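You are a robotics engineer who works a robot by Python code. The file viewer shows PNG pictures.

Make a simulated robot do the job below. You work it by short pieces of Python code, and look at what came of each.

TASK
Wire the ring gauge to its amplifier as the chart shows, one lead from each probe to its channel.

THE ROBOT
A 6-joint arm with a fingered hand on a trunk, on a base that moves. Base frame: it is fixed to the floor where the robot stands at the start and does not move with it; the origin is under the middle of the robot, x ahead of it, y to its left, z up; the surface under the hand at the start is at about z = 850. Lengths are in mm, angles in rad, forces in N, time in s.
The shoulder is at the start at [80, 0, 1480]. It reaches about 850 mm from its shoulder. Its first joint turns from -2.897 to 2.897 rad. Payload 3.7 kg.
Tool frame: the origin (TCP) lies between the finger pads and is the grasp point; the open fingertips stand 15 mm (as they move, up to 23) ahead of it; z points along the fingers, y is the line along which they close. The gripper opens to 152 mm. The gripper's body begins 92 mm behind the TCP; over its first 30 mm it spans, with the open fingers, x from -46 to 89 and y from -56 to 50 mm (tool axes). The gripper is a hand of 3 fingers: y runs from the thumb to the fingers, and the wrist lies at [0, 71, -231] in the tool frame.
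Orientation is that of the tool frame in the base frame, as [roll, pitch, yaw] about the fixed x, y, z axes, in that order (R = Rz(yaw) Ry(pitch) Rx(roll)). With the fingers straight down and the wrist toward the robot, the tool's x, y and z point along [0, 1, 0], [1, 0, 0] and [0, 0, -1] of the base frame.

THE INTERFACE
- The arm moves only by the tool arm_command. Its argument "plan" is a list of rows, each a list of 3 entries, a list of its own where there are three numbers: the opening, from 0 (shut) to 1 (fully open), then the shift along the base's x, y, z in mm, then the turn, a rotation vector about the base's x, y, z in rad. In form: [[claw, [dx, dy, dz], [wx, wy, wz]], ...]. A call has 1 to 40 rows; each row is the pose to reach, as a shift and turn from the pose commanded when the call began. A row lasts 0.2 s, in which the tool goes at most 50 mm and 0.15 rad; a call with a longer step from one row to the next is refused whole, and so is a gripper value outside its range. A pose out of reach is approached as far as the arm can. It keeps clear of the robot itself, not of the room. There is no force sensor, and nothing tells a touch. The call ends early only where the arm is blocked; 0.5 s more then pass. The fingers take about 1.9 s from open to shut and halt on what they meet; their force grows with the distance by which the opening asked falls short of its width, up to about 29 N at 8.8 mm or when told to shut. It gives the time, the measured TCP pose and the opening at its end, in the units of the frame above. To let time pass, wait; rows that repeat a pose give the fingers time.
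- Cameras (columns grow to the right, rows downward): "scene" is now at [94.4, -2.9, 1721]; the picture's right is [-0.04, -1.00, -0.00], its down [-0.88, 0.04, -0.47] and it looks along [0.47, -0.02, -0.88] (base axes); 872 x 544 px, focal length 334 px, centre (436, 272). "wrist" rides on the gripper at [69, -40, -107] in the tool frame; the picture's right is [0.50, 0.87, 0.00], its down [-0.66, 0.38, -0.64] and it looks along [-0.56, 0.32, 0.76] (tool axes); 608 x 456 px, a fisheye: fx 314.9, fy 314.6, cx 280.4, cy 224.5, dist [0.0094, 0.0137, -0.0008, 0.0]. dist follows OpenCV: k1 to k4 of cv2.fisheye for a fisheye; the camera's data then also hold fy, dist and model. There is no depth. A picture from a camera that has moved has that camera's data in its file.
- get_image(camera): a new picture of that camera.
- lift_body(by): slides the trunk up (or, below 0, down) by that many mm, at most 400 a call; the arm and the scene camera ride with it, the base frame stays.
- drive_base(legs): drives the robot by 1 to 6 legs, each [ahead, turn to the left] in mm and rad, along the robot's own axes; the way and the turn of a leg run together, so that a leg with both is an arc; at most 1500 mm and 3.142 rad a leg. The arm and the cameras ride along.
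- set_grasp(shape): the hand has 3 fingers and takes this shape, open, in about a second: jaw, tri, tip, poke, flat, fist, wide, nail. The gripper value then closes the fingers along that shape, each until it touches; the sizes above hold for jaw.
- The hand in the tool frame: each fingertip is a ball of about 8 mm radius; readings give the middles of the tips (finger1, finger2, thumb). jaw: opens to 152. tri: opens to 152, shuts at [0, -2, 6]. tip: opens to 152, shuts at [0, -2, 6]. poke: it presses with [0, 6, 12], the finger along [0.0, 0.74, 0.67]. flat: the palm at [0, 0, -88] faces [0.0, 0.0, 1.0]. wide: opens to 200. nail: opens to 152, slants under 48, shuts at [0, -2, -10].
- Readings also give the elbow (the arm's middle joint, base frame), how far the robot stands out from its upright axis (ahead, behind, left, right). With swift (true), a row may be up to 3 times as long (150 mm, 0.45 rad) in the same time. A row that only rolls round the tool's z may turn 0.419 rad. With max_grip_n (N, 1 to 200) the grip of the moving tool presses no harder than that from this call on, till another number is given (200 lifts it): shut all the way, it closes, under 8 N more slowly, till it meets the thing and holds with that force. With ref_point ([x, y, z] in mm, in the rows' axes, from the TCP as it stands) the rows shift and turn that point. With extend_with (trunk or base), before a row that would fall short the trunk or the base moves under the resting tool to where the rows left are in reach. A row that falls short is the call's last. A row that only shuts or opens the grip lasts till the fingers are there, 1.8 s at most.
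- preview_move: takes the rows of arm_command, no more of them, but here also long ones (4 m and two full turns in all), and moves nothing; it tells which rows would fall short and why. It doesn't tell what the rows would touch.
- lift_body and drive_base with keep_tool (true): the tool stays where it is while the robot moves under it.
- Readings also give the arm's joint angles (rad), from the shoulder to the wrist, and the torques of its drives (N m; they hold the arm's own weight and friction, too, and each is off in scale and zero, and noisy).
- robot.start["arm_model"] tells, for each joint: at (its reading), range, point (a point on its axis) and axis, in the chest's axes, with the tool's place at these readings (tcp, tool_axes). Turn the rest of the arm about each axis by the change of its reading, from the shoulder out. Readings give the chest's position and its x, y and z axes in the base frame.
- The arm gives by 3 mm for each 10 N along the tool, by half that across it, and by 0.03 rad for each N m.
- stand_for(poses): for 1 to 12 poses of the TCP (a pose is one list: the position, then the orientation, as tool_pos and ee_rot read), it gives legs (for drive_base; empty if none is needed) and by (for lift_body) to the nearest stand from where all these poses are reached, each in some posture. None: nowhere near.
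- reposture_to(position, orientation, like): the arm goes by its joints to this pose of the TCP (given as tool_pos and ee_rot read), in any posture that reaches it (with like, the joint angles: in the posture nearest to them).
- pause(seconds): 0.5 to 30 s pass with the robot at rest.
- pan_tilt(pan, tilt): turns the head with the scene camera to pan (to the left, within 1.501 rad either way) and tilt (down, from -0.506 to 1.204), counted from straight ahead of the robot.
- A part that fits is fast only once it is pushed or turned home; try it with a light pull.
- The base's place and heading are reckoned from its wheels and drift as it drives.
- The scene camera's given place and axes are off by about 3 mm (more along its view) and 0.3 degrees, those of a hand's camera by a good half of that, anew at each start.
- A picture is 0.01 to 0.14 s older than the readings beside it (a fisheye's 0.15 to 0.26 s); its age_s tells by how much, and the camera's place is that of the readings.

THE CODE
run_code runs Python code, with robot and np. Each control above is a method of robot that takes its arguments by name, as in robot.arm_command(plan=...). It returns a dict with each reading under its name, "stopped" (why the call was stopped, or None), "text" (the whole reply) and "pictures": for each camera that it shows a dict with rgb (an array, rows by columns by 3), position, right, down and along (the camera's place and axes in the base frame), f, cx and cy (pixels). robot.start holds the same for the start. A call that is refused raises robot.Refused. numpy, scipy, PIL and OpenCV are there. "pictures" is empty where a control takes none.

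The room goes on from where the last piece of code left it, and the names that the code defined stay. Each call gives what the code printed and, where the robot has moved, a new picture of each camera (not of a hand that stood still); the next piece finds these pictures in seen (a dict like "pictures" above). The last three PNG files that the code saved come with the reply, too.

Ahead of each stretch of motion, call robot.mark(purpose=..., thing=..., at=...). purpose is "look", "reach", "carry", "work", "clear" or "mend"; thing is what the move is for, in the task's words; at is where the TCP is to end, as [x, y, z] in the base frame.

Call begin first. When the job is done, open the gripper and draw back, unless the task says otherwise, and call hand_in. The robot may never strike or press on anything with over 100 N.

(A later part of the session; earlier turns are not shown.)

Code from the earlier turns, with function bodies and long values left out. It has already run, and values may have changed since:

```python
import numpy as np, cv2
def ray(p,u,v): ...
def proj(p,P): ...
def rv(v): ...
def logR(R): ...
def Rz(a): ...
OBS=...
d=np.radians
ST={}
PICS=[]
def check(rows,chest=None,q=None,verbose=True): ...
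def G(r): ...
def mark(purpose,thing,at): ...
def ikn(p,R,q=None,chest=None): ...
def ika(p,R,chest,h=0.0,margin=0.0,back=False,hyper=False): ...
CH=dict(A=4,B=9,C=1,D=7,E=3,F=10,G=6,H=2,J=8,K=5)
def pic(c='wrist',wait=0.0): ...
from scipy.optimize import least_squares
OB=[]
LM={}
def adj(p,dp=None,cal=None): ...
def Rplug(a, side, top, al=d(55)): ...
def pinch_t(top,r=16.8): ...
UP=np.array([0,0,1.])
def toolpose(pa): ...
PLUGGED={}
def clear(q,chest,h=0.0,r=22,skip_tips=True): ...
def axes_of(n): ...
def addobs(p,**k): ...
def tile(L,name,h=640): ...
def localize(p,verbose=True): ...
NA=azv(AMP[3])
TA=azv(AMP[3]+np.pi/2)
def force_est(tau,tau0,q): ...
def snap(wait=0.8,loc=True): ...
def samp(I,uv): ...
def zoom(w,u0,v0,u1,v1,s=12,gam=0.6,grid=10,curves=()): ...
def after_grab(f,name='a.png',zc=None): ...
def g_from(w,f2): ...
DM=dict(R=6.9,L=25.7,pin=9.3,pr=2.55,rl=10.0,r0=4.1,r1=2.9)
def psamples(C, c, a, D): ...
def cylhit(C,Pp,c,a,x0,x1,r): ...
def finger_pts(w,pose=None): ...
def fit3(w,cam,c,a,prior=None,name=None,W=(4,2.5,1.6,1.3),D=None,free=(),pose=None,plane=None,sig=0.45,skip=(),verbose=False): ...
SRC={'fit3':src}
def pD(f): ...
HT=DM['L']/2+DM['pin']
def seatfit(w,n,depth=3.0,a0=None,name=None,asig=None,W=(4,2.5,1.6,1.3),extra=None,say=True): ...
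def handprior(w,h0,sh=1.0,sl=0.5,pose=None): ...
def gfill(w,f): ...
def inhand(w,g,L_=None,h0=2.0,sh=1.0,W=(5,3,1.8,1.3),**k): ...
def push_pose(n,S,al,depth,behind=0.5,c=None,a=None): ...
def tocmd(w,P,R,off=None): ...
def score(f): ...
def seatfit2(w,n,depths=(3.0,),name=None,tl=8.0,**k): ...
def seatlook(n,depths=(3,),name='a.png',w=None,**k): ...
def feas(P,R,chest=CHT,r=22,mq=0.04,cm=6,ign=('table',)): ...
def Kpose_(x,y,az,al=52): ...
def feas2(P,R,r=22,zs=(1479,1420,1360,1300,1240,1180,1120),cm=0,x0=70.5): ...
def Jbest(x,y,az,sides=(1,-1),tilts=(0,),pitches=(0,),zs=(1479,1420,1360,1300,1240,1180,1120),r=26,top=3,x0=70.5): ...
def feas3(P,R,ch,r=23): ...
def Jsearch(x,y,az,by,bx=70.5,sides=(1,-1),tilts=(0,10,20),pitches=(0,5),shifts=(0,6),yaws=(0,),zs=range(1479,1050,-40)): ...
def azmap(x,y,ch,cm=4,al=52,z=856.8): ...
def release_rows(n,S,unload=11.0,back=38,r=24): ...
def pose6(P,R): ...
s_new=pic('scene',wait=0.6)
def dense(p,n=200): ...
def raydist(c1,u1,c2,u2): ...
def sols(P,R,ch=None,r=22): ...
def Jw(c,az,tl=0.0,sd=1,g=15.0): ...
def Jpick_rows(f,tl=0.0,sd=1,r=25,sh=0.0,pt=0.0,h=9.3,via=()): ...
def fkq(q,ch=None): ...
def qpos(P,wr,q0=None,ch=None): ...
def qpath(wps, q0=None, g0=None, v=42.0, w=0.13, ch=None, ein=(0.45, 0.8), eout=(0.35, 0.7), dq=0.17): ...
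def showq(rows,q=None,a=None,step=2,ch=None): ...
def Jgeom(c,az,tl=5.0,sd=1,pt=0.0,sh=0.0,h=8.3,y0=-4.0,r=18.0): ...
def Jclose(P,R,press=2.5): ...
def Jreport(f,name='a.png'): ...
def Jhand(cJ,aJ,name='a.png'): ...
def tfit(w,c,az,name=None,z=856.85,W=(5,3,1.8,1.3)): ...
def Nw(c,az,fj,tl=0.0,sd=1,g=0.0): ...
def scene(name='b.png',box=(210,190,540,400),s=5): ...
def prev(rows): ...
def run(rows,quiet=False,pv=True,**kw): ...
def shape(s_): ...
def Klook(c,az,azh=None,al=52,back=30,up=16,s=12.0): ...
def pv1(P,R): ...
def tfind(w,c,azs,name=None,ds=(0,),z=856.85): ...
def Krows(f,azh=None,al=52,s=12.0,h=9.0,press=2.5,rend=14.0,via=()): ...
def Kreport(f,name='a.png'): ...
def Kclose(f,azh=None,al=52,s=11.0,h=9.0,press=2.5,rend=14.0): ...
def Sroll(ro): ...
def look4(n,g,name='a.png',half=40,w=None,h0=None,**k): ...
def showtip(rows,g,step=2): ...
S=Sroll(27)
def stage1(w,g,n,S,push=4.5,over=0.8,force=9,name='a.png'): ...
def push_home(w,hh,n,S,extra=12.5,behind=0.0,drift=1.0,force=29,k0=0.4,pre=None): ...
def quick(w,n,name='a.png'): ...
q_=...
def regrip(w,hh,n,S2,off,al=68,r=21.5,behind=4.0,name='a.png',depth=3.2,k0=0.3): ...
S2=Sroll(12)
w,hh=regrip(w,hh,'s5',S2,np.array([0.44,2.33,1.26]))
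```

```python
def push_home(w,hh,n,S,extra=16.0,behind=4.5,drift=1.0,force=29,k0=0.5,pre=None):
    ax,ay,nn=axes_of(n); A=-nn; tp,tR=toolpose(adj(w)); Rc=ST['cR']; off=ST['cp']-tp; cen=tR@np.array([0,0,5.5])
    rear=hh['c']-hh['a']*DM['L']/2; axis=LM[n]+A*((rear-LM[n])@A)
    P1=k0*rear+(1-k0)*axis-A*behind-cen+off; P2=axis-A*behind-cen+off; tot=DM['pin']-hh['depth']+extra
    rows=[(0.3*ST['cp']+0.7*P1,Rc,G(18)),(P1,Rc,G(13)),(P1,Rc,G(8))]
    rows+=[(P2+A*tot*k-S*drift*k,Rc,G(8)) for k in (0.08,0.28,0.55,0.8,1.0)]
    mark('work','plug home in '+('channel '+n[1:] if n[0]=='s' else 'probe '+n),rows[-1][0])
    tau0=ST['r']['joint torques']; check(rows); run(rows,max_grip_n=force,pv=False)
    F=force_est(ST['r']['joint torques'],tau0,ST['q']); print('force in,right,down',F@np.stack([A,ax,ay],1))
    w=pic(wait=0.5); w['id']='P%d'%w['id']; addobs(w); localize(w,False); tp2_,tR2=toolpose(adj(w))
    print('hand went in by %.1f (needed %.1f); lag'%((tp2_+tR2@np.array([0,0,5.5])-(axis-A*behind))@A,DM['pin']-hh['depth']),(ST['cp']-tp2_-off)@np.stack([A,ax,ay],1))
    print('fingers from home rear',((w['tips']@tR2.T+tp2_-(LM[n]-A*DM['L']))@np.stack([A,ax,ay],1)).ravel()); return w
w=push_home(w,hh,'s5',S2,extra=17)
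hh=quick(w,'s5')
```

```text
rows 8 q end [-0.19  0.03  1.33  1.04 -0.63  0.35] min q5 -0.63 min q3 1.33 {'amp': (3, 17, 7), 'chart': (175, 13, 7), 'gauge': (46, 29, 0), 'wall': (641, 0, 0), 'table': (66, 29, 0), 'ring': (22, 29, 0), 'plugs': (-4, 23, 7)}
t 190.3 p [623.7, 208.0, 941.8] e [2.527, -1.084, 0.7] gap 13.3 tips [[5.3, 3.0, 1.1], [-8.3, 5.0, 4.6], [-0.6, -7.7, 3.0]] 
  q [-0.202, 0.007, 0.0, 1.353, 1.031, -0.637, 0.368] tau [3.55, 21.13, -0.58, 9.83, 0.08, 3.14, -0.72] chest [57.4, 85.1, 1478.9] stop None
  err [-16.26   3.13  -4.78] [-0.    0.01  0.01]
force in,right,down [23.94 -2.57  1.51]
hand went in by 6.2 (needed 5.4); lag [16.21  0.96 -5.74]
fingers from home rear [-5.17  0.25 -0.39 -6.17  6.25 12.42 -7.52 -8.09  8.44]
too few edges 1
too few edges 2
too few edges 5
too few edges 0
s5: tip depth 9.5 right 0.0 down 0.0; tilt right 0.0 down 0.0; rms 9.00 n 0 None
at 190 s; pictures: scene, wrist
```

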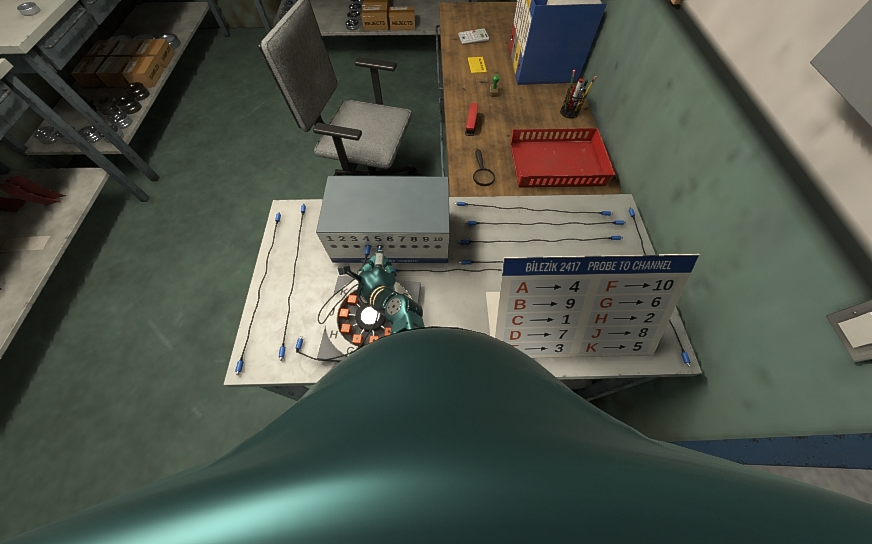

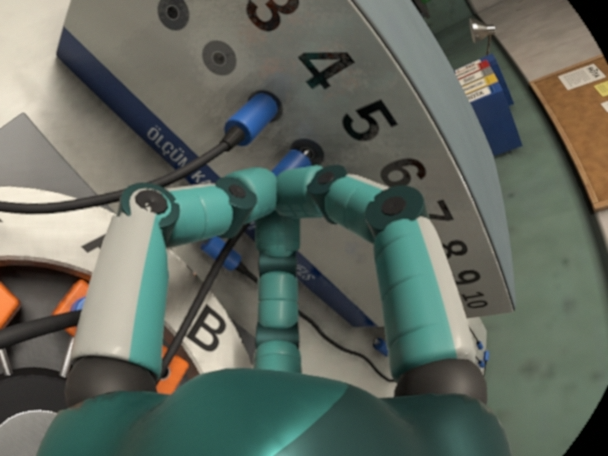

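```python
ax,ay,nn=axes_of('s5'); o=[]
for dp in (1.5,3,4.5):
    for td in (-8,-14,-20,-26):
        for tr_ in (0,6):
            a0=-nn+ay*np.tan(d(td))+ax*np.tan(d(tr_)); f_=seatfit(w,'s5',dp,a0=a0/np.linalg.norm(a0),say=False,W=(3,2,1.4)); o.append(f_)
f_=max(o,key=score); L_=[]; hh=seatfit(w,'s5',f_['depth'],a0=f_['a'],name=L_,W=(2,1.4))
pa=adj(w); th=np.linspace(0,2*np.pi,30)
L_.append(zoom(w,260,125,340,205,s=8,gam=0.7,curves=[(proj(pa,[LM['s5']+3*(ax*np.cos(t)+ay*np.sin(t)) for t in th]),(0,255,0))])); tile(L_,'a.png')
tp,tR=toolpose(pa); print((w['tips']@tR.T+tp-(hh['c']-hh['a']*12.85))@np.stack([hh['a'],ax,np.cross(hh['a'],ax)],1)); print(w['dp'],[o_[1] for o_ in OB if o_[0] is w])
```

```text
too few edges 6
too few edges 8
too few edges 4
too few edges 7
too few edges 3
too few edges 5
too few edges 0
too few edges 7
too few edges 5
too few edges 6
too few edges 7
too few edges 11
too few edges 6
too few edges 3
too few edges 5
too few edges 4
too few edges 6
too few edges 9
too few edges 8
s5: tip depth 5.8 right 0.1 down -1.3; tilt right 3.7 down -31.0; rms 0.36 n 19 [3.5 7.2]
[[  3.46   2.48 -18.13]
 [ -3.6    8.48  -7.69]
 [ -3.64  -5.86 -11.79]]
[-0.55 -2.03 -1.94 -0.    0.   -0.  ] ['s3']
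at 190 s; pictures: a.png
```

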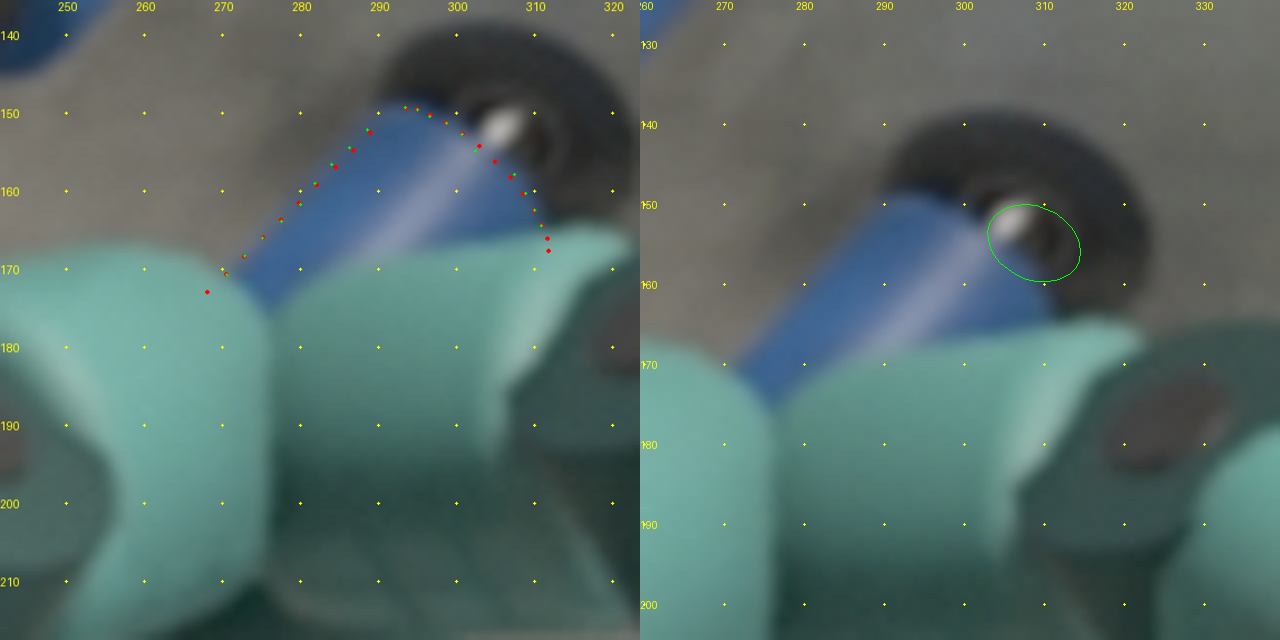

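```python
Pa,Ra=ST['cp'].copy(),ST['cR'].copy(); A=NA
mark('mend','plug in channel 5',Pa-A*22)
run([(Pa-A*6-UP*1,Ra,G(8)),(Pa-A*12-UP*2,Ra,G(8)),(Pa-A*17-UP*2,Ra,G(8)),(Pa-A*22-UP*2,Ra,G(14)),(Pa-A*24-UP*2,Ra,G(23))],max_grip_n=12,pv=False)
w=pic(wait=0.8); w['id']='P%d'%w['id']; addobs(w); localize(w)
def droopfit(w,n,name='a.png'):
    ax,ay,nn=axes_of(n); o=[]
    for dp in (3,):
        for td in (0,-7,-14,-21,-28):
            for tr_ in (-5,5):
                a0=-nn+ay*np.tan(d(td))+ax*np.tan(d(tr_)); o.append(seatfit(w,n,dp,a0=a0/np.linalg.norm(a0),say=False,W=(4,2.5,1.4)))
    f_=max(o,key=score); L_=[]; hh=seatfit(w,n,f_['depth'],a0=f_['a'],name=L_,W=(2,1.4))
    if L_: tile(L_,name)
    tp,tR=toolpose(adj(w)); rear=hh['c']-hh['a']*DM['L']/2
    print('cmd-tool',ST['cp']-tp,'rear off',((rear-LM[n])@np.stack([ax,ay],1)),'fingers from rear (in,right,down)',((w['tips']@tR.T+tp-rear)@np.stack([-nn,ax,ay],1)).ravel()); return hh
hh=droopfit(w,'s5')
```

```text
t 192.0 p [615.4, 207.3, 943.7] e [2.503, -1.094, 0.715] gap 33.4 tips [[20.0, 11.5, 5.9], [-20.3, 12.2, 5.6], [0.1, -28.6, 7.3]] 
  q [-0.216, -0.037, 0.0, 1.4, 1.03, -0.613, 0.37] tau [0.61, 7.82, -0.65, 6.13, 0.31, 0.33, -0.08] chest [64.5, 83.6, 1478.1] stop None
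  err [-0.61  0.93 -0.88] [-0. -0.  0.]
loc ['s3', 'B'] [-0.22 -0.82 -2.52] [-3.2  2.4  2.6] res [0.16 0.15]
too few edges 9
s5: tip depth 3.6 right -0.1 down -0.1; tilt right 2.8 down -8.6; rms 0.51 n 48 [0.9 1.1]
cmd-tool [0.73 1.71 4.01] rear off [-1.8   5.16] fingers from rear (in,right,down) [  2.31   5.87 -20.3  -11.18  19.55  15.14 -10.49 -25.66   8.84]
at 192 s; pictures: scene, wrist, a.png
```

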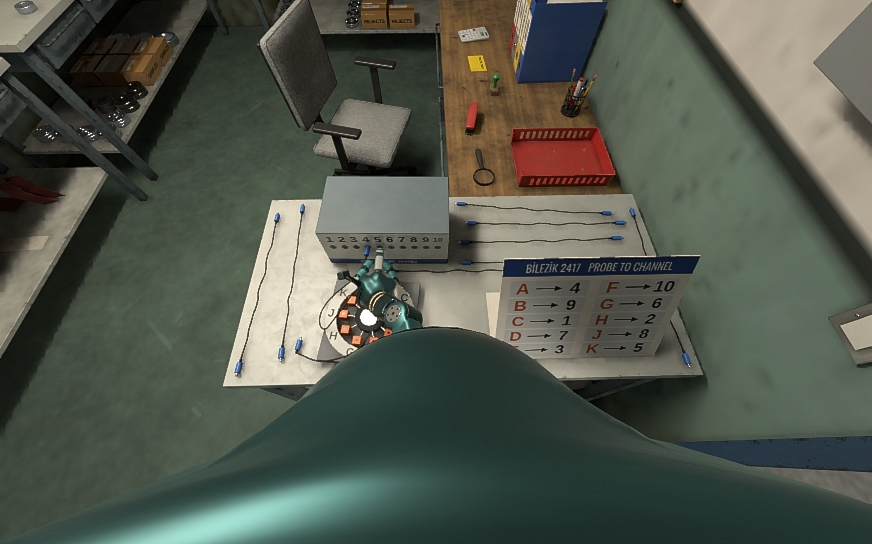

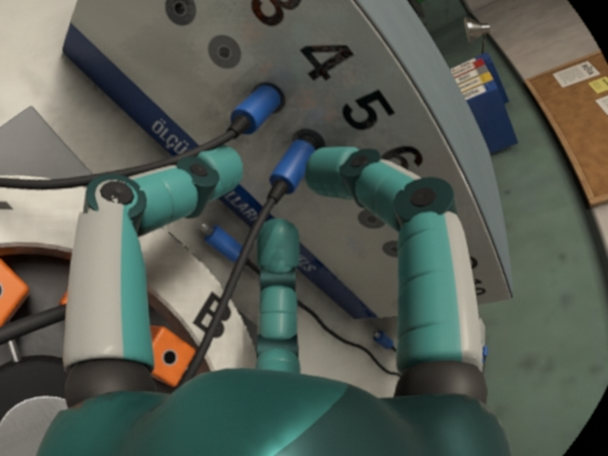

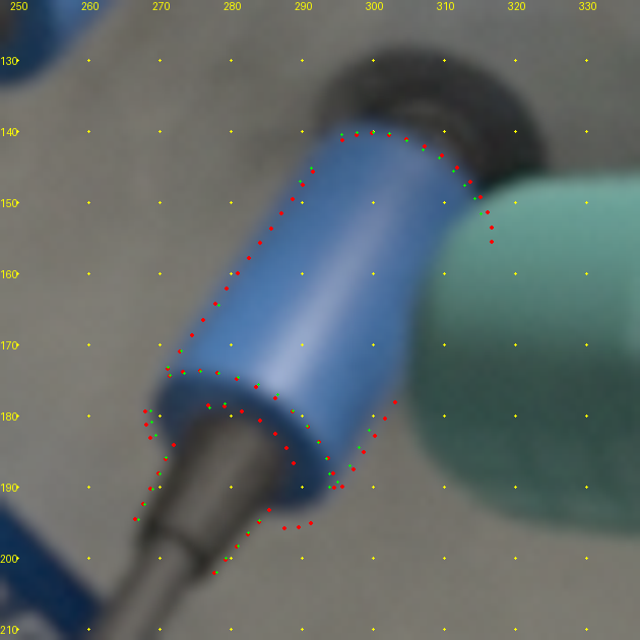

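```python
def ringcurves(pa,col=(0,255,0)):
    o=[]; th=np.linspace(0,2*np.pi,40)
    for n in LM:
        if n in CH or (n[0]=='s' and n[1:].isdigit()):
            ax,ay,nn=axes_of(n)
            if ray(pa,280,224)@(LM[n]-pa['position'])>0: o.append((proj(pa,[LM[n]+(9 if n[0]=='s' else 3)*(ax*np.cos(t)+ay*np.sin(t)) for t in th]),col))
    return o
zoom(w,130,0,430,380,s=4,gam=0.7,grid=0,curves=ringcurves(adj(w))+ringcurves(adj(w,np.zeros(6)),(255,0,0))).save('a.png')
for p_ in PICS[-22:]:
    if p_.get('model')=='fisheye' and 'dp' in p_: print(p_['id'],np.round(p_['tcp']),np.round(p_['dp'][:3],1),np.round(p_['dp'][3:]*1000,1),[o_[1] for o_ in OB if o_[0] is p_])
```

```text
P78 [369. 420. 885.] [-0.5 -0.2  0.1] [-0.6  0.6 -0.2] ['F', 'G', 'H']
P79 [378. 419. 893.] [-0.9 -1.1  0.1] [-0.5  0.5 -0.4] ['E', 'F', 'G', 'J']
P80 [380. 420. 849.] [ 0.  -0.2  1.1] [-1.4 -0.   0. ] ['H']
P81 [380. 421. 849.] [ 0.1 -0.   0. ] [-0.  -0.   0.1] ['H']
P82 [376. 420. 871.] [-0.7 -0.4  0.5] [-1.1  0.4 -0.5] ['F', 'G', 'H']
P83 [376. 420. 871.] [-0.7 -0.4  0.5] [-1.1  0.4 -0.5] ['F', 'G', 'H']
P85 [ 406.  225. 1057.] [-0.5 -0.4 -1. ] [-2.9  0.2 -0.1] ['s2', 's3', 's5', 'B', 'C', 'D', 'E', 'F', 'J', 'K']
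P87 [456.  25. 935.] [-0.6 -0.7 -0.7] [-1.5  2.8 -1.6] ['s5', 's6', 's9', 's10']
P93 [623. 199. 952.] [-0. -1. -0.] [-0.7  0.  -0.5] ['s2', 's3']
P94 [636. 200. 955.] [-0.2 -2.5  1.2] [-0.8  0.8 -0.2] ['s1', 's2', 's3', 'K']
P95 [622. 204. 947.] [-1.7 -2.2 -1.1] [-1.3  2.  -0.2] ['s1', 's2', 's3']
P96 [640. 205. 947.] [-0.4 -2.1  0. ] [-0.5  0.4 -0.3] ['s1', 's2', 's3']
P97 [618. 206. 947.] [-1.1 -1.5 -0. ] [-1.7  0.6 -1.1] ['s3', 's7']
P98 [624. 208. 942.] [-0.6 -2.  -1.9] [-0.6  1.4 -0.8] ['s3']
P99 [615. 207. 944.] [-0.2 -0.8 -2.5] [-3.2  2.4  2.6] ['s3', 'B']
at 192 s; pictures: a.png
```

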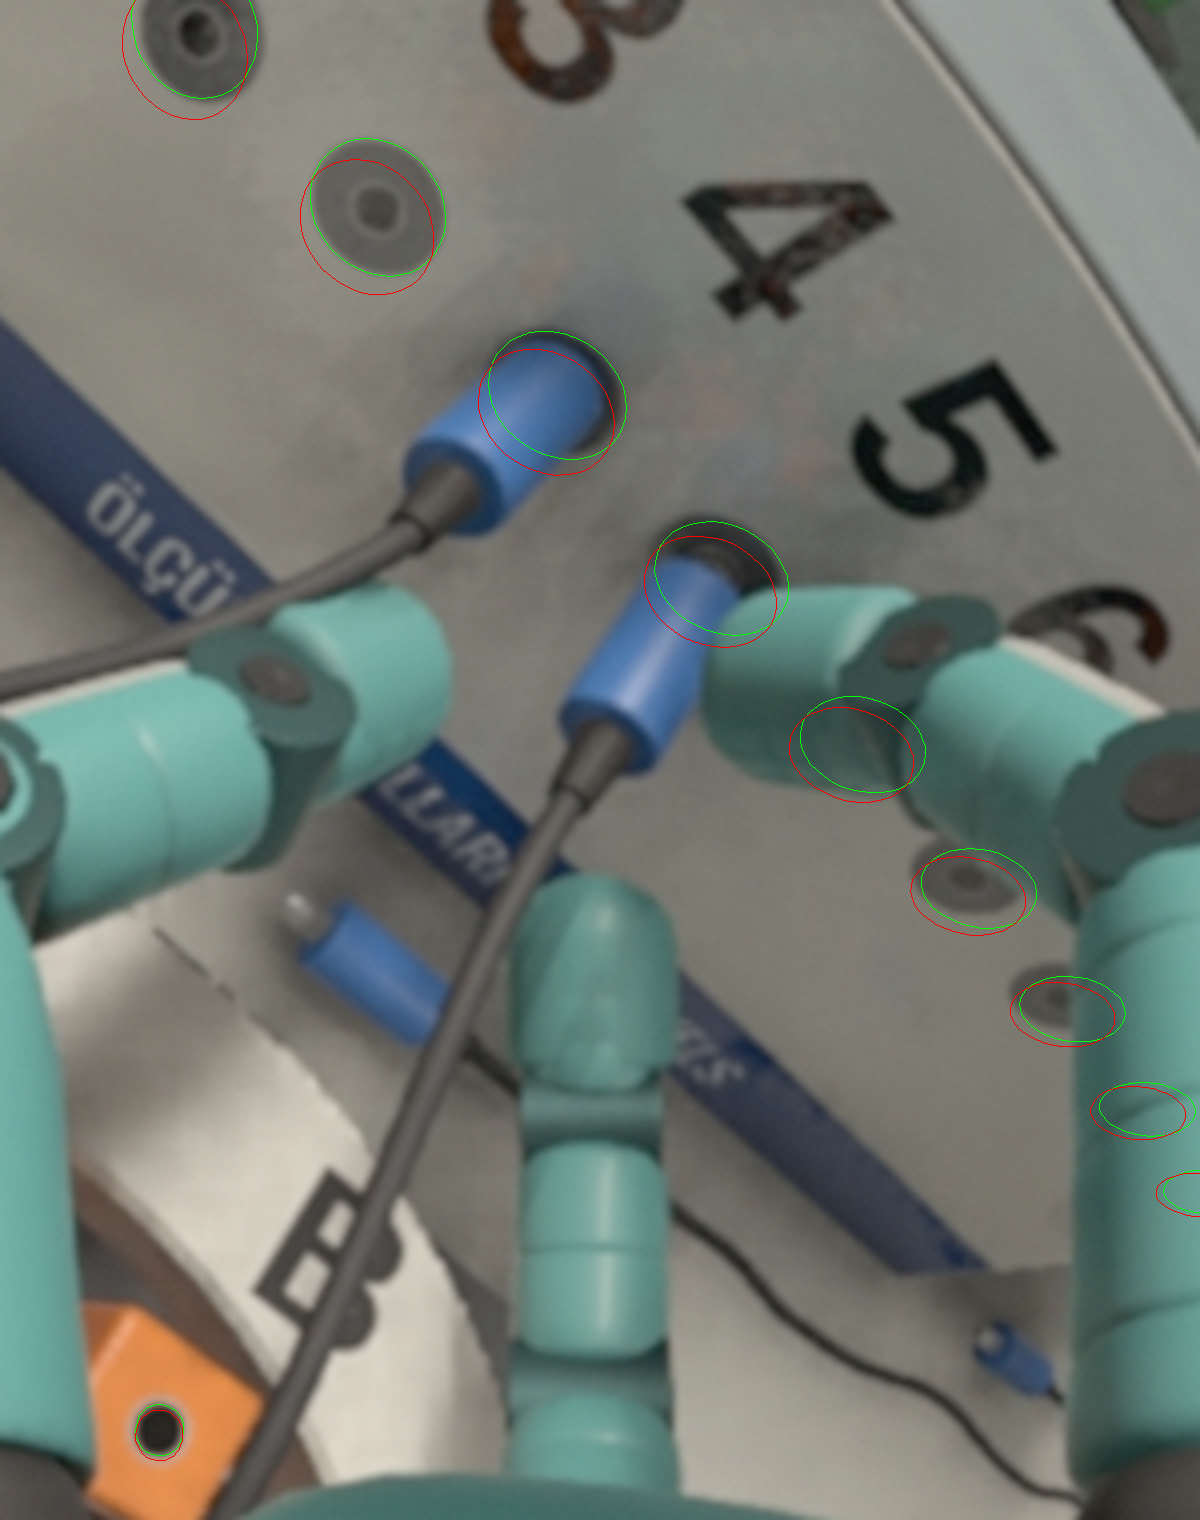

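```python
import cv2
s_now=pic('scene',wait=0.3)
def warp(s_,z,box=(560,900,-60,420),res=1.0):
    xs=np.arange(box[1],box[0],-res); ys=np.arange(box[3],box[2],-res); X,Y=np.meshgrid(xs,ys,indexing='ij'); uv=proj(adj(s_),np.stack([X.ravel(),Y.ravel(),np.full(X.size,z)],1)).reshape(*X.shape,2)
    return samp(s_['rgb'].astype(np.float32),uv)
def shift_(a,b):
    a=a.mean(2).astype(np.float32); b=b.mean(2).astype(np.float32); M=np.eye(2,3,dtype=np.float32)
    cc,M=cv2.findTransformECC(a,b,M,cv2.MOTION_TRANSLATION,(3,100,1e-6),None,5); return np.round([-M[1,2],-M[0,2]],2),round(cc,3)
for nm,z,box in (('amp far-left top',1006,(830,900,300,380)),('amp far-right top',1006,(810,880,-30,50)),('amp near-left top',1006,(640,700,320,390)),('amp near-right top',1006,(625,680,-25,40)),('table far-left',850,(860,960,500,640)),('L5',857,(760,820,-120,-40)),('chart',1110,(470,540,-140,-60))):
    print(nm,shift_(warp(s_new,z,box),warp(s_now,z,box)))
tile([zoom(s_new,300,160,470,280,s=5,gam=0.9),zoom(s_now,300,160,470,280,s=5,gam=0.9)],'a.png')
```

```text
amp far-left top (array([ 4.24, -0.59], dtype=float32), 0.991)
amp far-right top (array([ 2.49, -0.17], dtype=float32), 0.993)
amp near-left top (array([ 3.43, -0.38], dtype=float32), 0.946)
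amp near-right top (array([2.24, 1.02], dtype=float32), 0.985)
table far-left (array([-0.12, -0.02], dtype=float32), 0.999)
L5 (array([-0.2 , -0.33], dtype=float32), 0.984)
chart (array([-0.41,  0.17], dtype=float32), 0.989)
at 192 s; pictures: a.png
```

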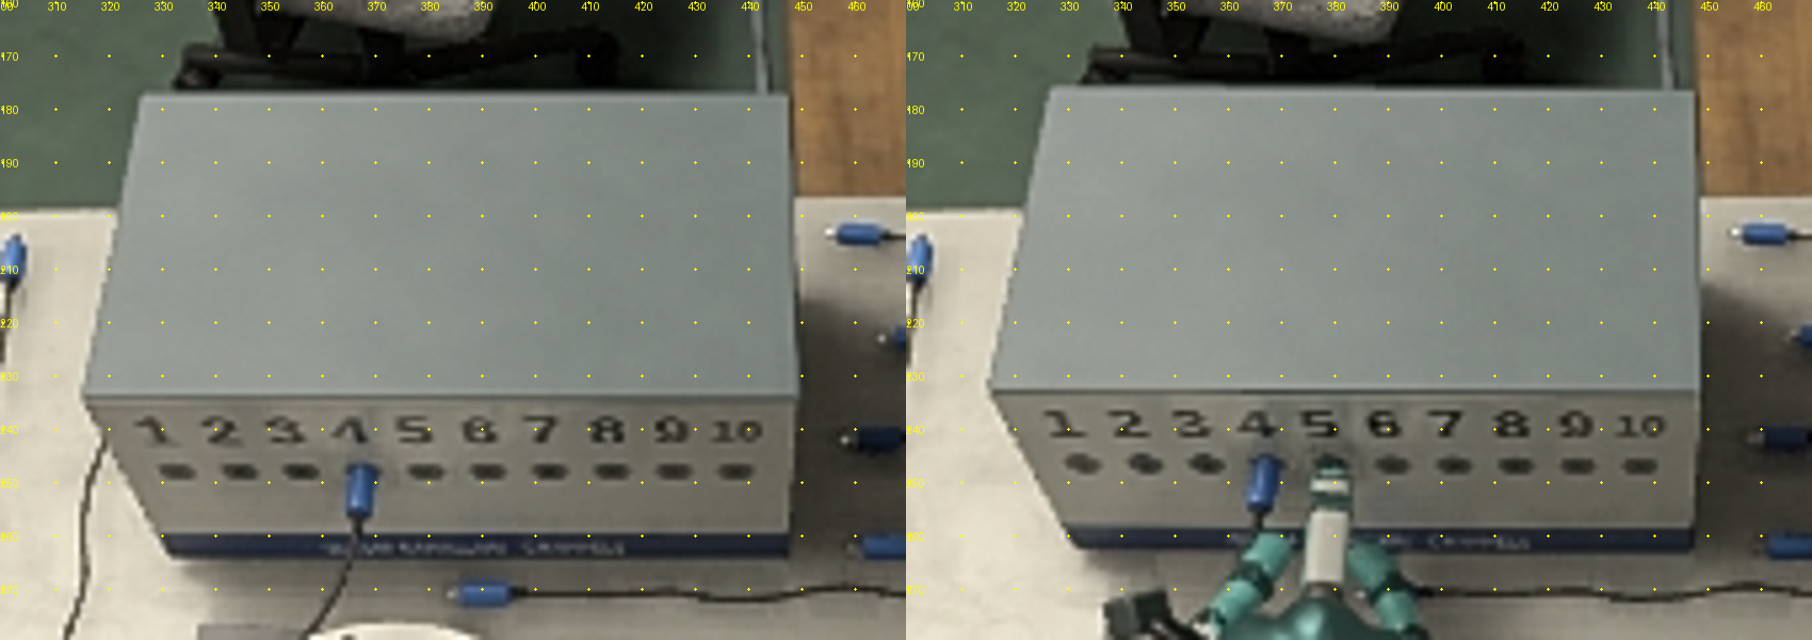

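```python
SK=['s%d'%i for i in range(1,11)]; AMPMOVE=np.zeros(3)
def move_amp(dx,dy,dth):
    global NA,TA,AMPMOVE
    c0=0.5*(LM['s5']+LM['s6']); Rr=Rz(dth); f=lambda p:c0+Rr@(p-c0)+np.array([dx,dy,0])
    for k in SK: LM[k]=f(LM[k])
    NA=Rr@NA; TA=Rr@TA; c_,R_,h_=OBS['amp']; OBS['amp']=(f(c_),Rr@R_,h_)
    for k in PLUGGED:
        if k in SK: PLUGGED[k]=(LM[k].copy(),-NA.copy())
    AMPMOVE=AMPMOVE+np.array([dx,dy,dth]); print('amp moved in all',AMPMOVE)
def fit_amp(ps,apply=True,sg=(4,2,0.015),extra=()):
    c0=0.5*(LM['s5']+LM['s6']); obs=[[o for o in OB if o[0] is p]+[e for e in extra if e[0] is p] for p in ps]
    def res(x):
        Rr=Rz(x[2]); r=[x[:3]/np.array(sg)]
        for i,(p,g_) in enumerate(zip(ps,obs)):
            dp=x[3+6*i:9+6*i]; Pp=np.array([c0+Rr@(LM[o[1]]-c0)+np.array([x[0],x[1],0]) if o[1] in SK else LM[o[1]] for o in g_])
            r+=[((proj(adj(p,dp),Pp)-np.array([o[2:4] for o in g_]))/np.array([[o[4]] for o in g_])).ravel(),dp/np.r_[[0.7]*3,[0.002]*3]]
        return np.concatenate(r)
    so=least_squares(res,np.zeros(3+6*len(ps)),loss='soft_l1',x_scale=np.r_[1,1,0.003,np.tile([1,1,1,.003,.003,.003],len(ps))]); sd=np.sqrt(np.diag(np.linalg.inv(so.jac.T@so.jac)))[:3]
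    print('amp shift',so.x[:2],round(so.x[2]*1000,1),'mrad; sd',sd[:2],round(sd[2]*1000,1),'cost',round(so.cost,1))
    if apply: move_amp(*so.x[:3])
    return so.x
print([k for k in LM if k not in SK and k not in CH])
move_amp(3.1,0.2,-0.0045)
print(addobs(w)); localize(w)
ex=[(w,'s2',180.0,8.2,0.5),(w,'s7',371.8,219.8,0.5),(w,'s8',393.9,250.3,0.5)]
fit_amp([w],extra=[e for e in ex if e[1] not in [o[1] for o in OB if o[0] is w]],sg=(1,1,0.003)); addobs(w); OB.extend([e for e in ex if e[1] not in [o[1] for o in OB if o[0] is w]]); localize(w)
hh=droopfit(w,'s5','b.png')
zoom(w,130,0,430,380,s=3,gam=0.7,grid=0,curves=ringcurves(adj(w))).save('a.png')
```

```text
['L7', 'L8', 'L9', 'ampBR', 'ampTBL', 'ampTBR', 'ampTR', 'chartTL', 'chartTR', 'plate']
amp moved in all [ 3.1  0.2 -0. ]
['B', 's3']
loc ['s3', 'B'] [-0.33 -0.46 -0.48] [-0.2  0.8 -1.1] res [0.06 0.02]
amp shift [-0.36  0.45] -7.0 mrad; sd [0.34 0.36] 4.8 cost 4.7
amp moved in all [ 2.74  0.65 -0.01]
loc ['s3', 'B', 's2', 's7', 's8'] [-0.43 -0.16 -0.2 ] [-1.4  1.   0.9] res [0.17 0.03 0.4  0.36 0.99]
too few edges 11
s5: tip depth 0.6 right 0.1 down -0.0; tilt right 4.1 down -0.9; rms 0.48 n 49 [0.8 1. ]
cmd-tool [0.9  1.02 1.68] rear off [-2.46  0.51] fingers from rear (in,right,down) [  2.64   7.1  -18.   -10.68  20.85  17.48 -10.43 -24.35  11.09]
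at 192 s; pictures: b.png, a.png
```

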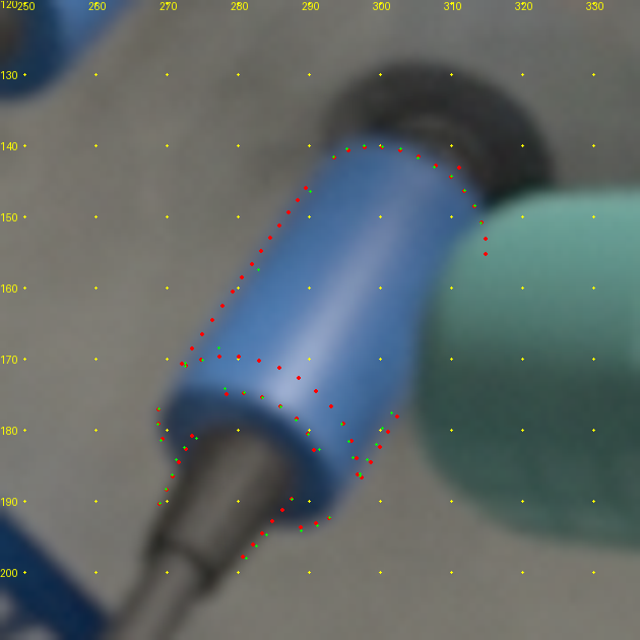

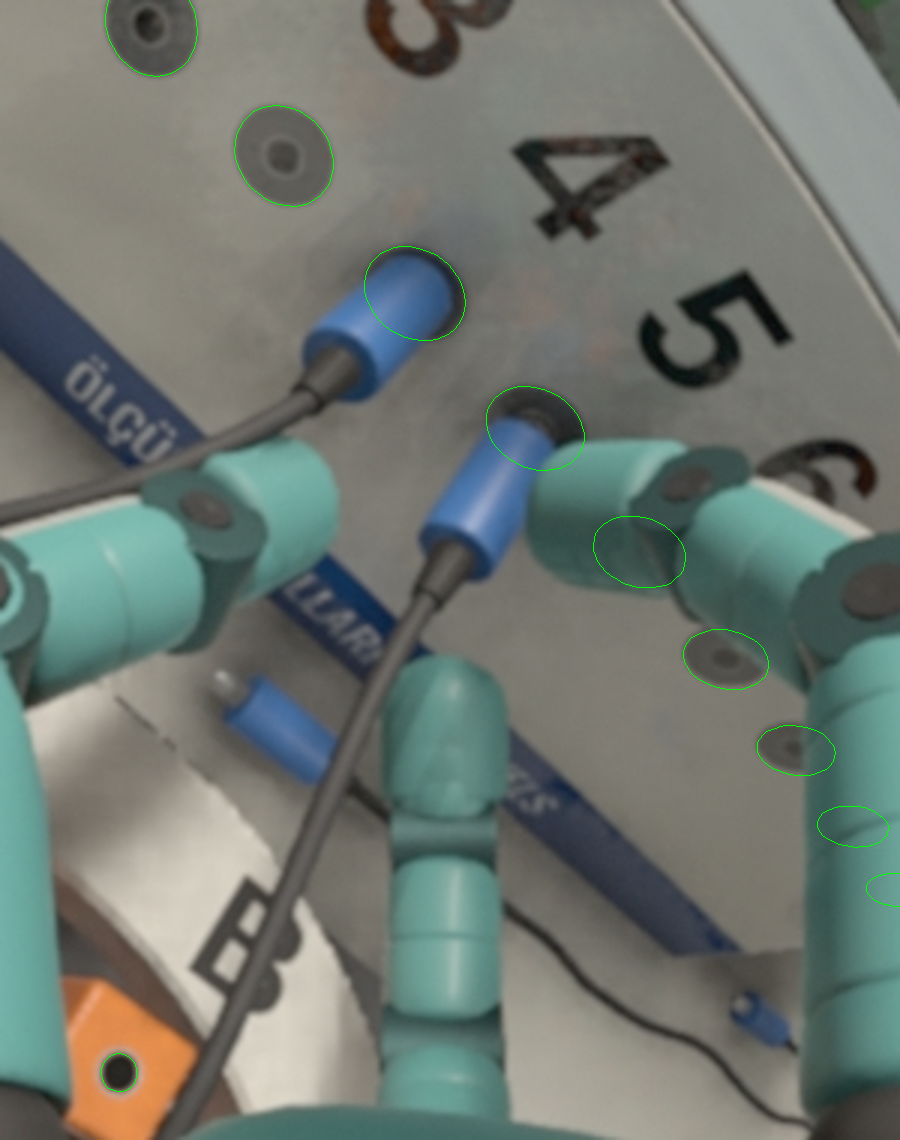

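```python
move_amp(0.2,0,0.0055)
OB[:]=[o for o in OB if not(o[0] is w and o[1] in('s7','s8'))]; localize(w)
src=SRC['fit3'].replace("f=dict(c=c,a=a,n=len(ii),","f=dict(c=c,a=a,n=len(ii),inl=float((wt*np.exp(-(res/0.6)**2)*np.where(tag[ii]=='rim',2.0,1.0)).sum()),").replace("print('too few edges',len(obs)); return dict(c=c,a=a,n=0,","return dict(c=c,a=a,n=0,inl=0,").replace("W=(4,2.5,1.6,1.3),D=None","W=(4,2.5,1.6,1.3),D=None").replace("skip=(),verbose","skip=('base',),verbose")
SRC['fit3']=src; exec(src)
def score(f): return f['inl']
def standfit(w,n,name='a.png',dp=3.2,sd=0.8,tds=(0,-7,-14),trs=(-5,5)):
    ax,ay,nn=axes_of(n); o=[]; ex=lambda c,a:[((c+a*HT-LM[n])@-nn-dp)/sd]
    if n[0]!='s': tds=trs=(-7,0,7)
    for td in tds:
        for tr_ in trs:
            a0=-nn+ay*np.tan(d(td))+ax*np.tan(d(tr_)); o.append(seatfit(w,n,dp,a0=a0/np.linalg.norm(a0),say=False,W=(4,2.5,1.4),extra=ex))
    f_=max(o,key=score); L_=[]; hh=seatfit(w,n,f_['depth'],a0=f_['a'],name=L_,W=(2,1.4),extra=ex)
    if L_: tile(L_,name)
    tp,tR=toolpose(adj(w)); rear=hh['c']-hh['a']*DM['L']/2
    print('cmd-tool',ST['cp']-tp,'rear off',((rear-LM[n])@np.stack([ax,ay],1)),'fingers from rear (in,right,down)',((w['tips']@tR.T+tp-rear)@np.stack([-nn,ax,ay],1)).ravel()); return hh
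hh=standfit(w,'s5')
RC=12.3
def cone_pose(n,S,al,rear,behind,below=1.0,r=RC):
    A=-axes_of(n)[2]; R=Rplug(A,S,'f1',d(al)); m=pinch_t('f1',r); m[2]=5.5
    return rear-A*behind-S*below-R@m,R
for al in (58,63,68):
    for ro in (0,10,20,27):
        o=[]
        for bh,r_ in ((11.5,RC),(-1,RC)):
            P,R=cone_pose('s5',Sroll(ro),al,hh['c']-hh['a']*12.85,bh); q_=ikn(P,R); c_=clear(q_,ST['chest'],ST['h'],r=r_); o+=[c_['ring'],c_['plugs'],c_['amp']]
        print(al,ro,q_,o)
```

```text
amp moved in all [ 2.94  0.65 -0.01]
loc ['s3', 'B', 's2'] [-0.45 -0.25 -0.33] [-1.   1.2  1.2] res [0.09 0.07 0.71]
s5: tip depth 3.0 right 0.2 down -0.2; tilt right 0.8 down -8.9; rms 0.28 n 50 [0.7 0.8]
cmd-tool [0.92 1.04 1.84] rear off [-0.36  5.19] fingers from rear (in,right,down) [ -0.27   4.87 -22.5  -13.66  18.53  12.98 -13.19 -26.66   6.58]
58 0 [-0.27  0.05  1.5   0.52 -0.87  0.84] [(37, 23), (13, 22), (27, 17), (40, 24), (5, 23), (14, 17)]
58 10 [-0.18  0.04  1.46  0.8  -0.86  0.67] [(32, 29), (12, 22), (27, 17), (32, 29), (4, 23), (14, 17)]
58 20 [-0.1   0.04  1.4   1.08 -0.87  0.49] [(24, 29), (12, 22), (27, 17), (25, 29), (5, 23), (14, 17)]
58 27 [-0.06  0.04  1.33  1.27 -0.91  0.37] [(19, 29), (12, 22), (27, 17), (19, 29), (6, 23), (14, 17)]
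63 0 [-0.28  0.02  1.47  0.55 -0.75  0.76] [(35, 23), (11, 24), (28, 17), (36, 24), (5, 23), (15, 17)]
63 10 [-0.2   0.01  1.43  0.86 -0.73  0.56] [(28, 29), (12, 22), (28, 17), (28, 29), (4, 23), (15, 17)]
63 20 [-0.13  0.01  1.36  1.17 -0.76  0.36] [(20, 29), (12, 22), (28, 17), (20, 29), (4, 23), (15, 17)]
63 27 [-0.08  0.02  1.3   1.37 -0.81  0.23] [(15, 29), (12, 22), (28, 17), (15, 29), (5, 23), (15, 17)]
68 0 [-0.29  0.    1.43  0.61 -0.62  0.65] [(31, 24), (7, 25), (29, 17), (31, 24), (5, 23), (17, 17)]
68 10 [-0.22 -0.01  1.38  0.96 -0.61  0.41] [(23, 29), (12, 22), (29, 17), (24, 29), (4, 23), (17, 17)]
68 20 [-0.16 -0.    1.31  1.3  -0.66  0.18] [(16, 29), (12, 22), (29, 17), (16, 29), (4, 23), (17, 17)]
68 27 [-0.12  0.01  1.25  1.51 -0.72  0.04] [(11, 29), (12, 22), (29, 17), (11, 29), (4, 23), (17, 17)]
at 192 s; pictures: a.png
```

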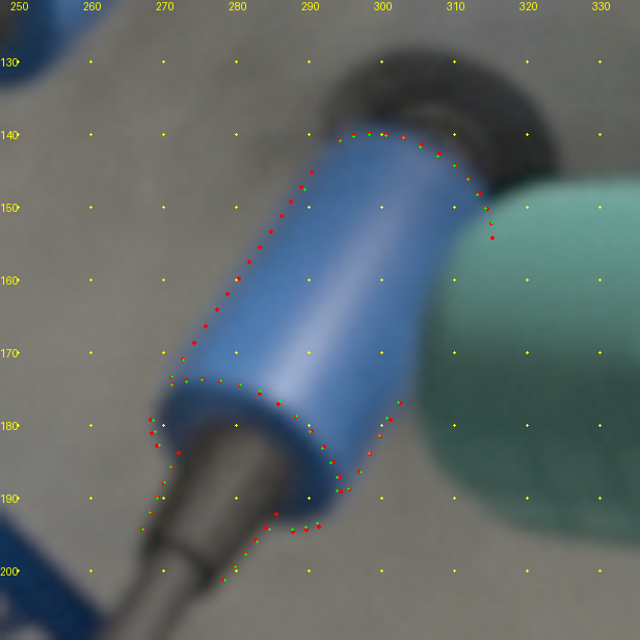

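```python
S2=Sroll(14); rear=hh['c']-hh['a']*12.85
P,R=cone_pose('s5',S2,64,rear,11.5,1.2); off=np.array([0.5,1.2,1.4]); Pc,Rc=tocmd(w,P,R,off); Pa,Ra=ST['cp'].copy(),ST['cR'].copy(); print(Pc-Pa)
rows=[(Pa+(Pc-Pa)*0.7,rv(logR(Rc@Ra.T)*0.7)@Ra,G(20)),(Pc,Rc,G(16)),(Pc,Rc,G(RC))]
mark('work','plug home in channel 5',Pc+NA*20)
run(rows,max_grip_n=2)
w=pic(wait=0.6); w['id']='P%d'%w['id']; addobs(w); localize(w); hh2=standfit(w,'s5'); tp,tR=toolpose(adj(w)); ax,ay,nn=axes_of('s5'); print((w['tips']@tR.T+tp-rear)@np.stack([-nn,ax,ay],1))
```

```text
[ 0.29 -0.59  2.28]
t 193.8 p [616.1, 206.1, 946.4] e [2.641, -1.074, 0.607] gap 11.3 tips [[8.8, 5.1, 5.5], [-9.4, 6.0, 4.1], [-0.5, -13.2, 5.3]] 
  q [-0.183, -0.03, 0.0, 1.436, 1.005, -0.709, 0.447] tau [0.59, 8.51, -0.7, 6.09, 0.33, 0.54, -0.05] chest [64.1, 83.8, 1478.1] stop None
  err [-0.19  0.32 -0.46] [-0.   -0.01  0.  ]
loc ['s3'] [-0.42 -1.36 -0.87] [-0.7  1.3 -0.8] res [0.07]
s5: tip depth 2.8 right 0.0 down -0.2; tilt right 1.6 down -7.6; rms 0.25 n 33 [0.7 1.1]
cmd-tool [0.06 1.72 1.74] rear off [-0.96  4.52] fingers from rear (in,right,down) [ -3.59   4.34 -12.13 -11.45  10.79   3.06 -11.24 -10.21   0.17]
[[ -3.92   3.74 -12.8 ]
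 [-11.78  10.19   2.39]
 [-11.56 -10.81  -0.5 ]]
at 194 s; pictures: scene, wrist, a.png
```

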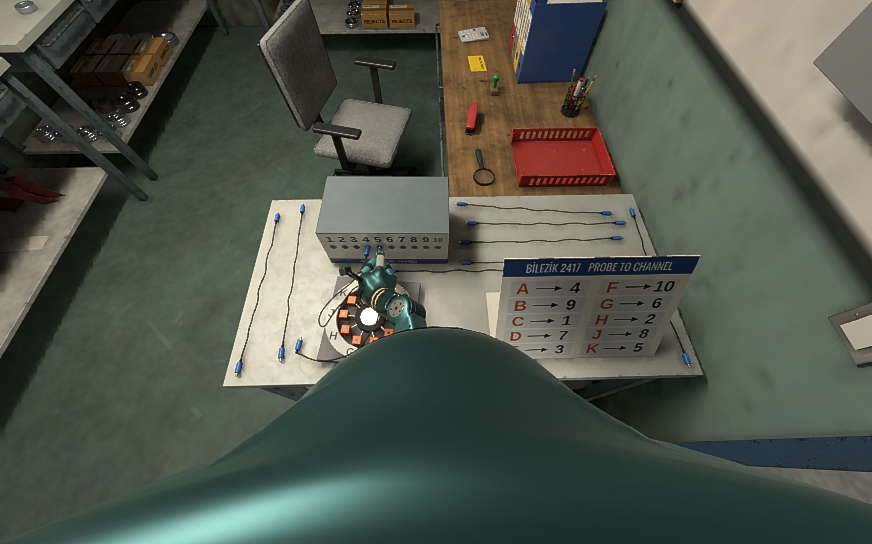

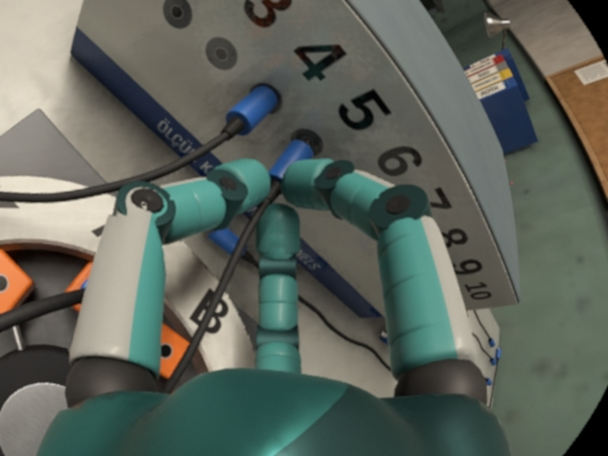

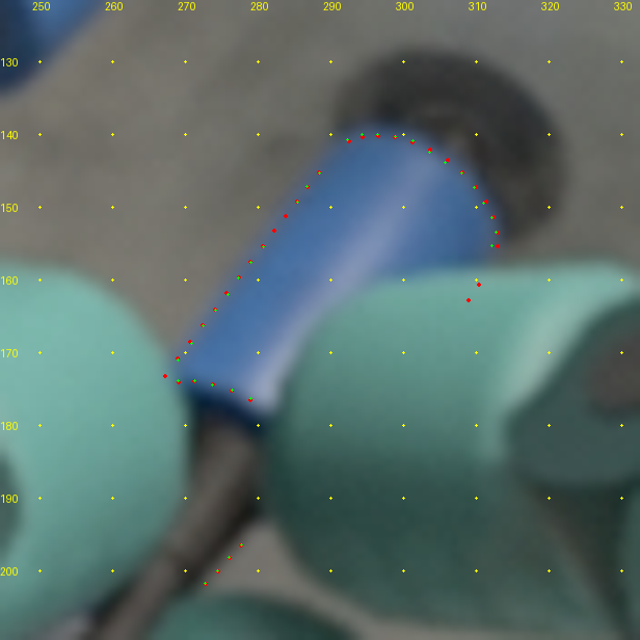

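```python
import inspect
w=snap()
hh=standfit(w,'s5')
from PIL import Image
Image.fromarray(w['rgb']).resize((1216,912),Image.BICUBIC).save('b.png')
```

```text
s5: tip depth 2.7 right 0.0 down -0.1; tilt right 1.6 down -7.6; rms 0.24 n 34 [0.7 1.1]
cmd-tool [0.06 1.72 1.74] rear off [-0.98  4.52] fingers from rear (in,right,down) [ -3.54   4.36 -12.13 -11.4   10.81   3.05 -11.19 -10.19   0.17]
at 194 s; pictures: a.png, b.png
```

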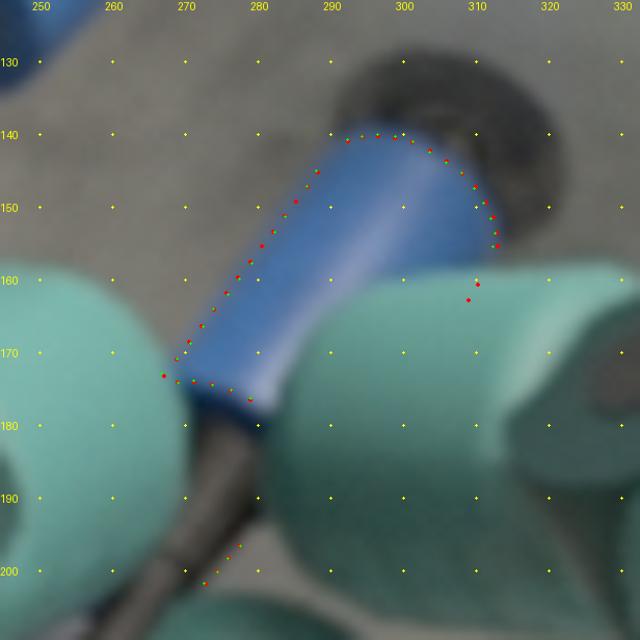

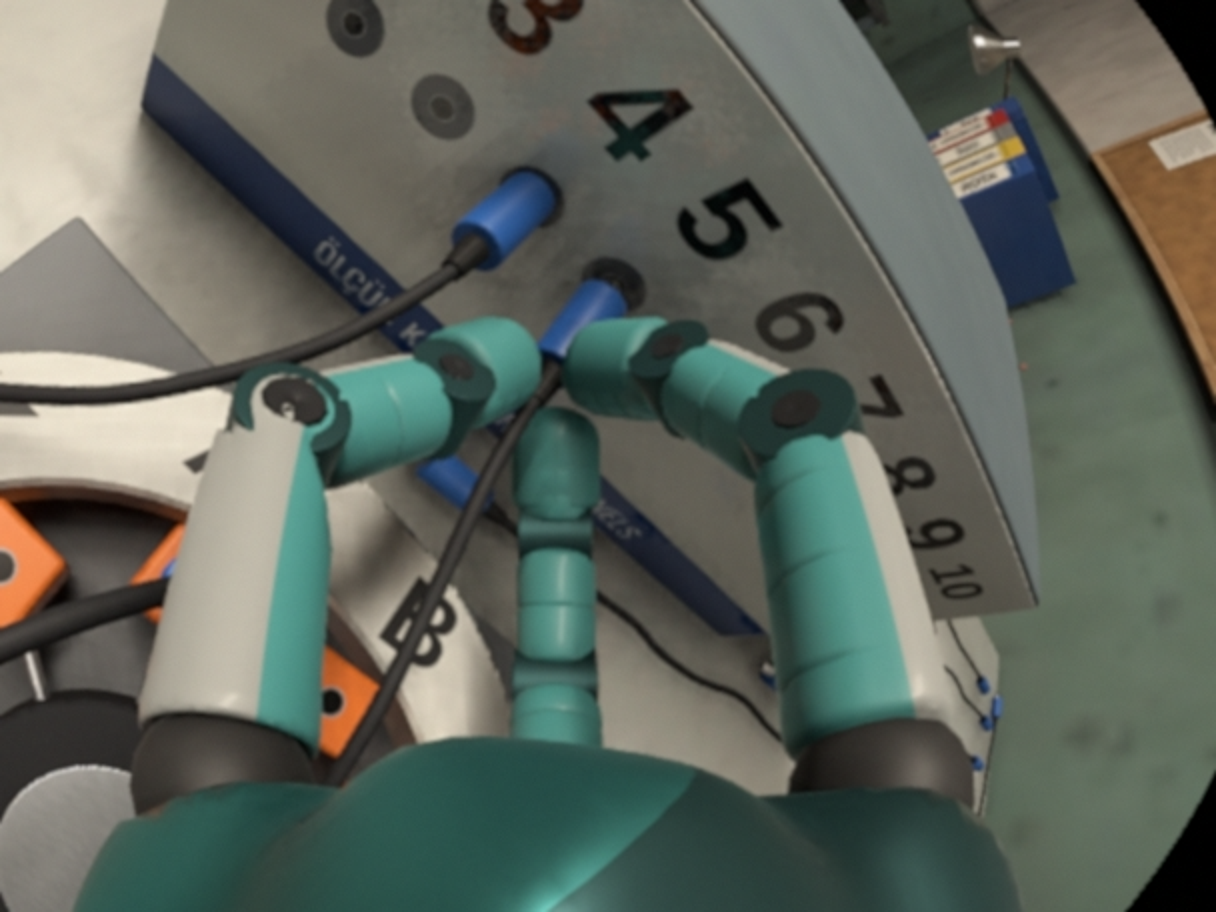

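```python
print(DM, w['tips'], ST['cg'], G(RC))
n='s5'; ax,ay,nn=axes_of(n); A=-nn
Pa,Ra=ST['cp'].copy(),ST['cR'].copy(); gg_=ST['cg']
tau_free=ST['r']['joint torques']
rows=[(Pa+A*2.0+S2*1.2,Ra,gg_),(Pa+A*5.2+S2*1.6,Ra,gg_)]
mark('work','plug home in channel 5',Pa+A*22+UP*5)
run(rows,max_grip_n=29,pv=False)
w=snap(); hh=standfit(w,'s5'); print(w['tips'])
print('force in,right,down',force_est(ST['r']['joint torques'],tau_free,ST['q'])@np.stack([A,ax,ay],1))
```

```text
{'R': 6.85, 'L': 25.7, 'pin': 9.55, 'pr': 2.55, 'rl': 10.0, 'r0': 4.0, 'r1': 2.85} [[  8.8   5.1   5.5]
 [ -9.4   6.    4.1]
 [ -0.5 -13.2   5.3]] 0.05657894736842106 0.05657894736842106
t 194.6 p [617.0, 205.4, 947.0] e [2.639, -1.074, 0.61] gap 10.4 tips [[6.3, 3.6, 3.9], [-8.8, 5.1, 3.5], [0.0, -11.2, 5.2]] 
  q [-0.178, -0.023, 0.0, 1.431, 1.005, -0.716, 0.445] tau [1.19, 10.62, -0.75, 6.34, 0.29, 0.93, -0.15] chest [62.2, 84.7, 1478.9] stop None
  err [-4.46  0.36 -1.41] [-0.   -0.01  0.01]
s5: tip depth 2.8 right 0.0 down -0.1; tilt right 0.0 down -5.5; rms 0.29 n 26 [0.8 1.4]
cmd-tool [4.29 2.11 1.46] rear off [0.01 3.23] fingers from rear (in,right,down) [ -5.15   3.92 -10.79 -10.83   9.92   1.95  -9.61  -8.36  -1.31]
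[[  6.3   3.6   3.9]
 [ -8.8   5.1   3.5]
 [  0.  -11.2   5.2]]
force in,right,down [ 5.18 -0.87  1.55]
at 195 s; pictures: scene, wrist, a.png
```

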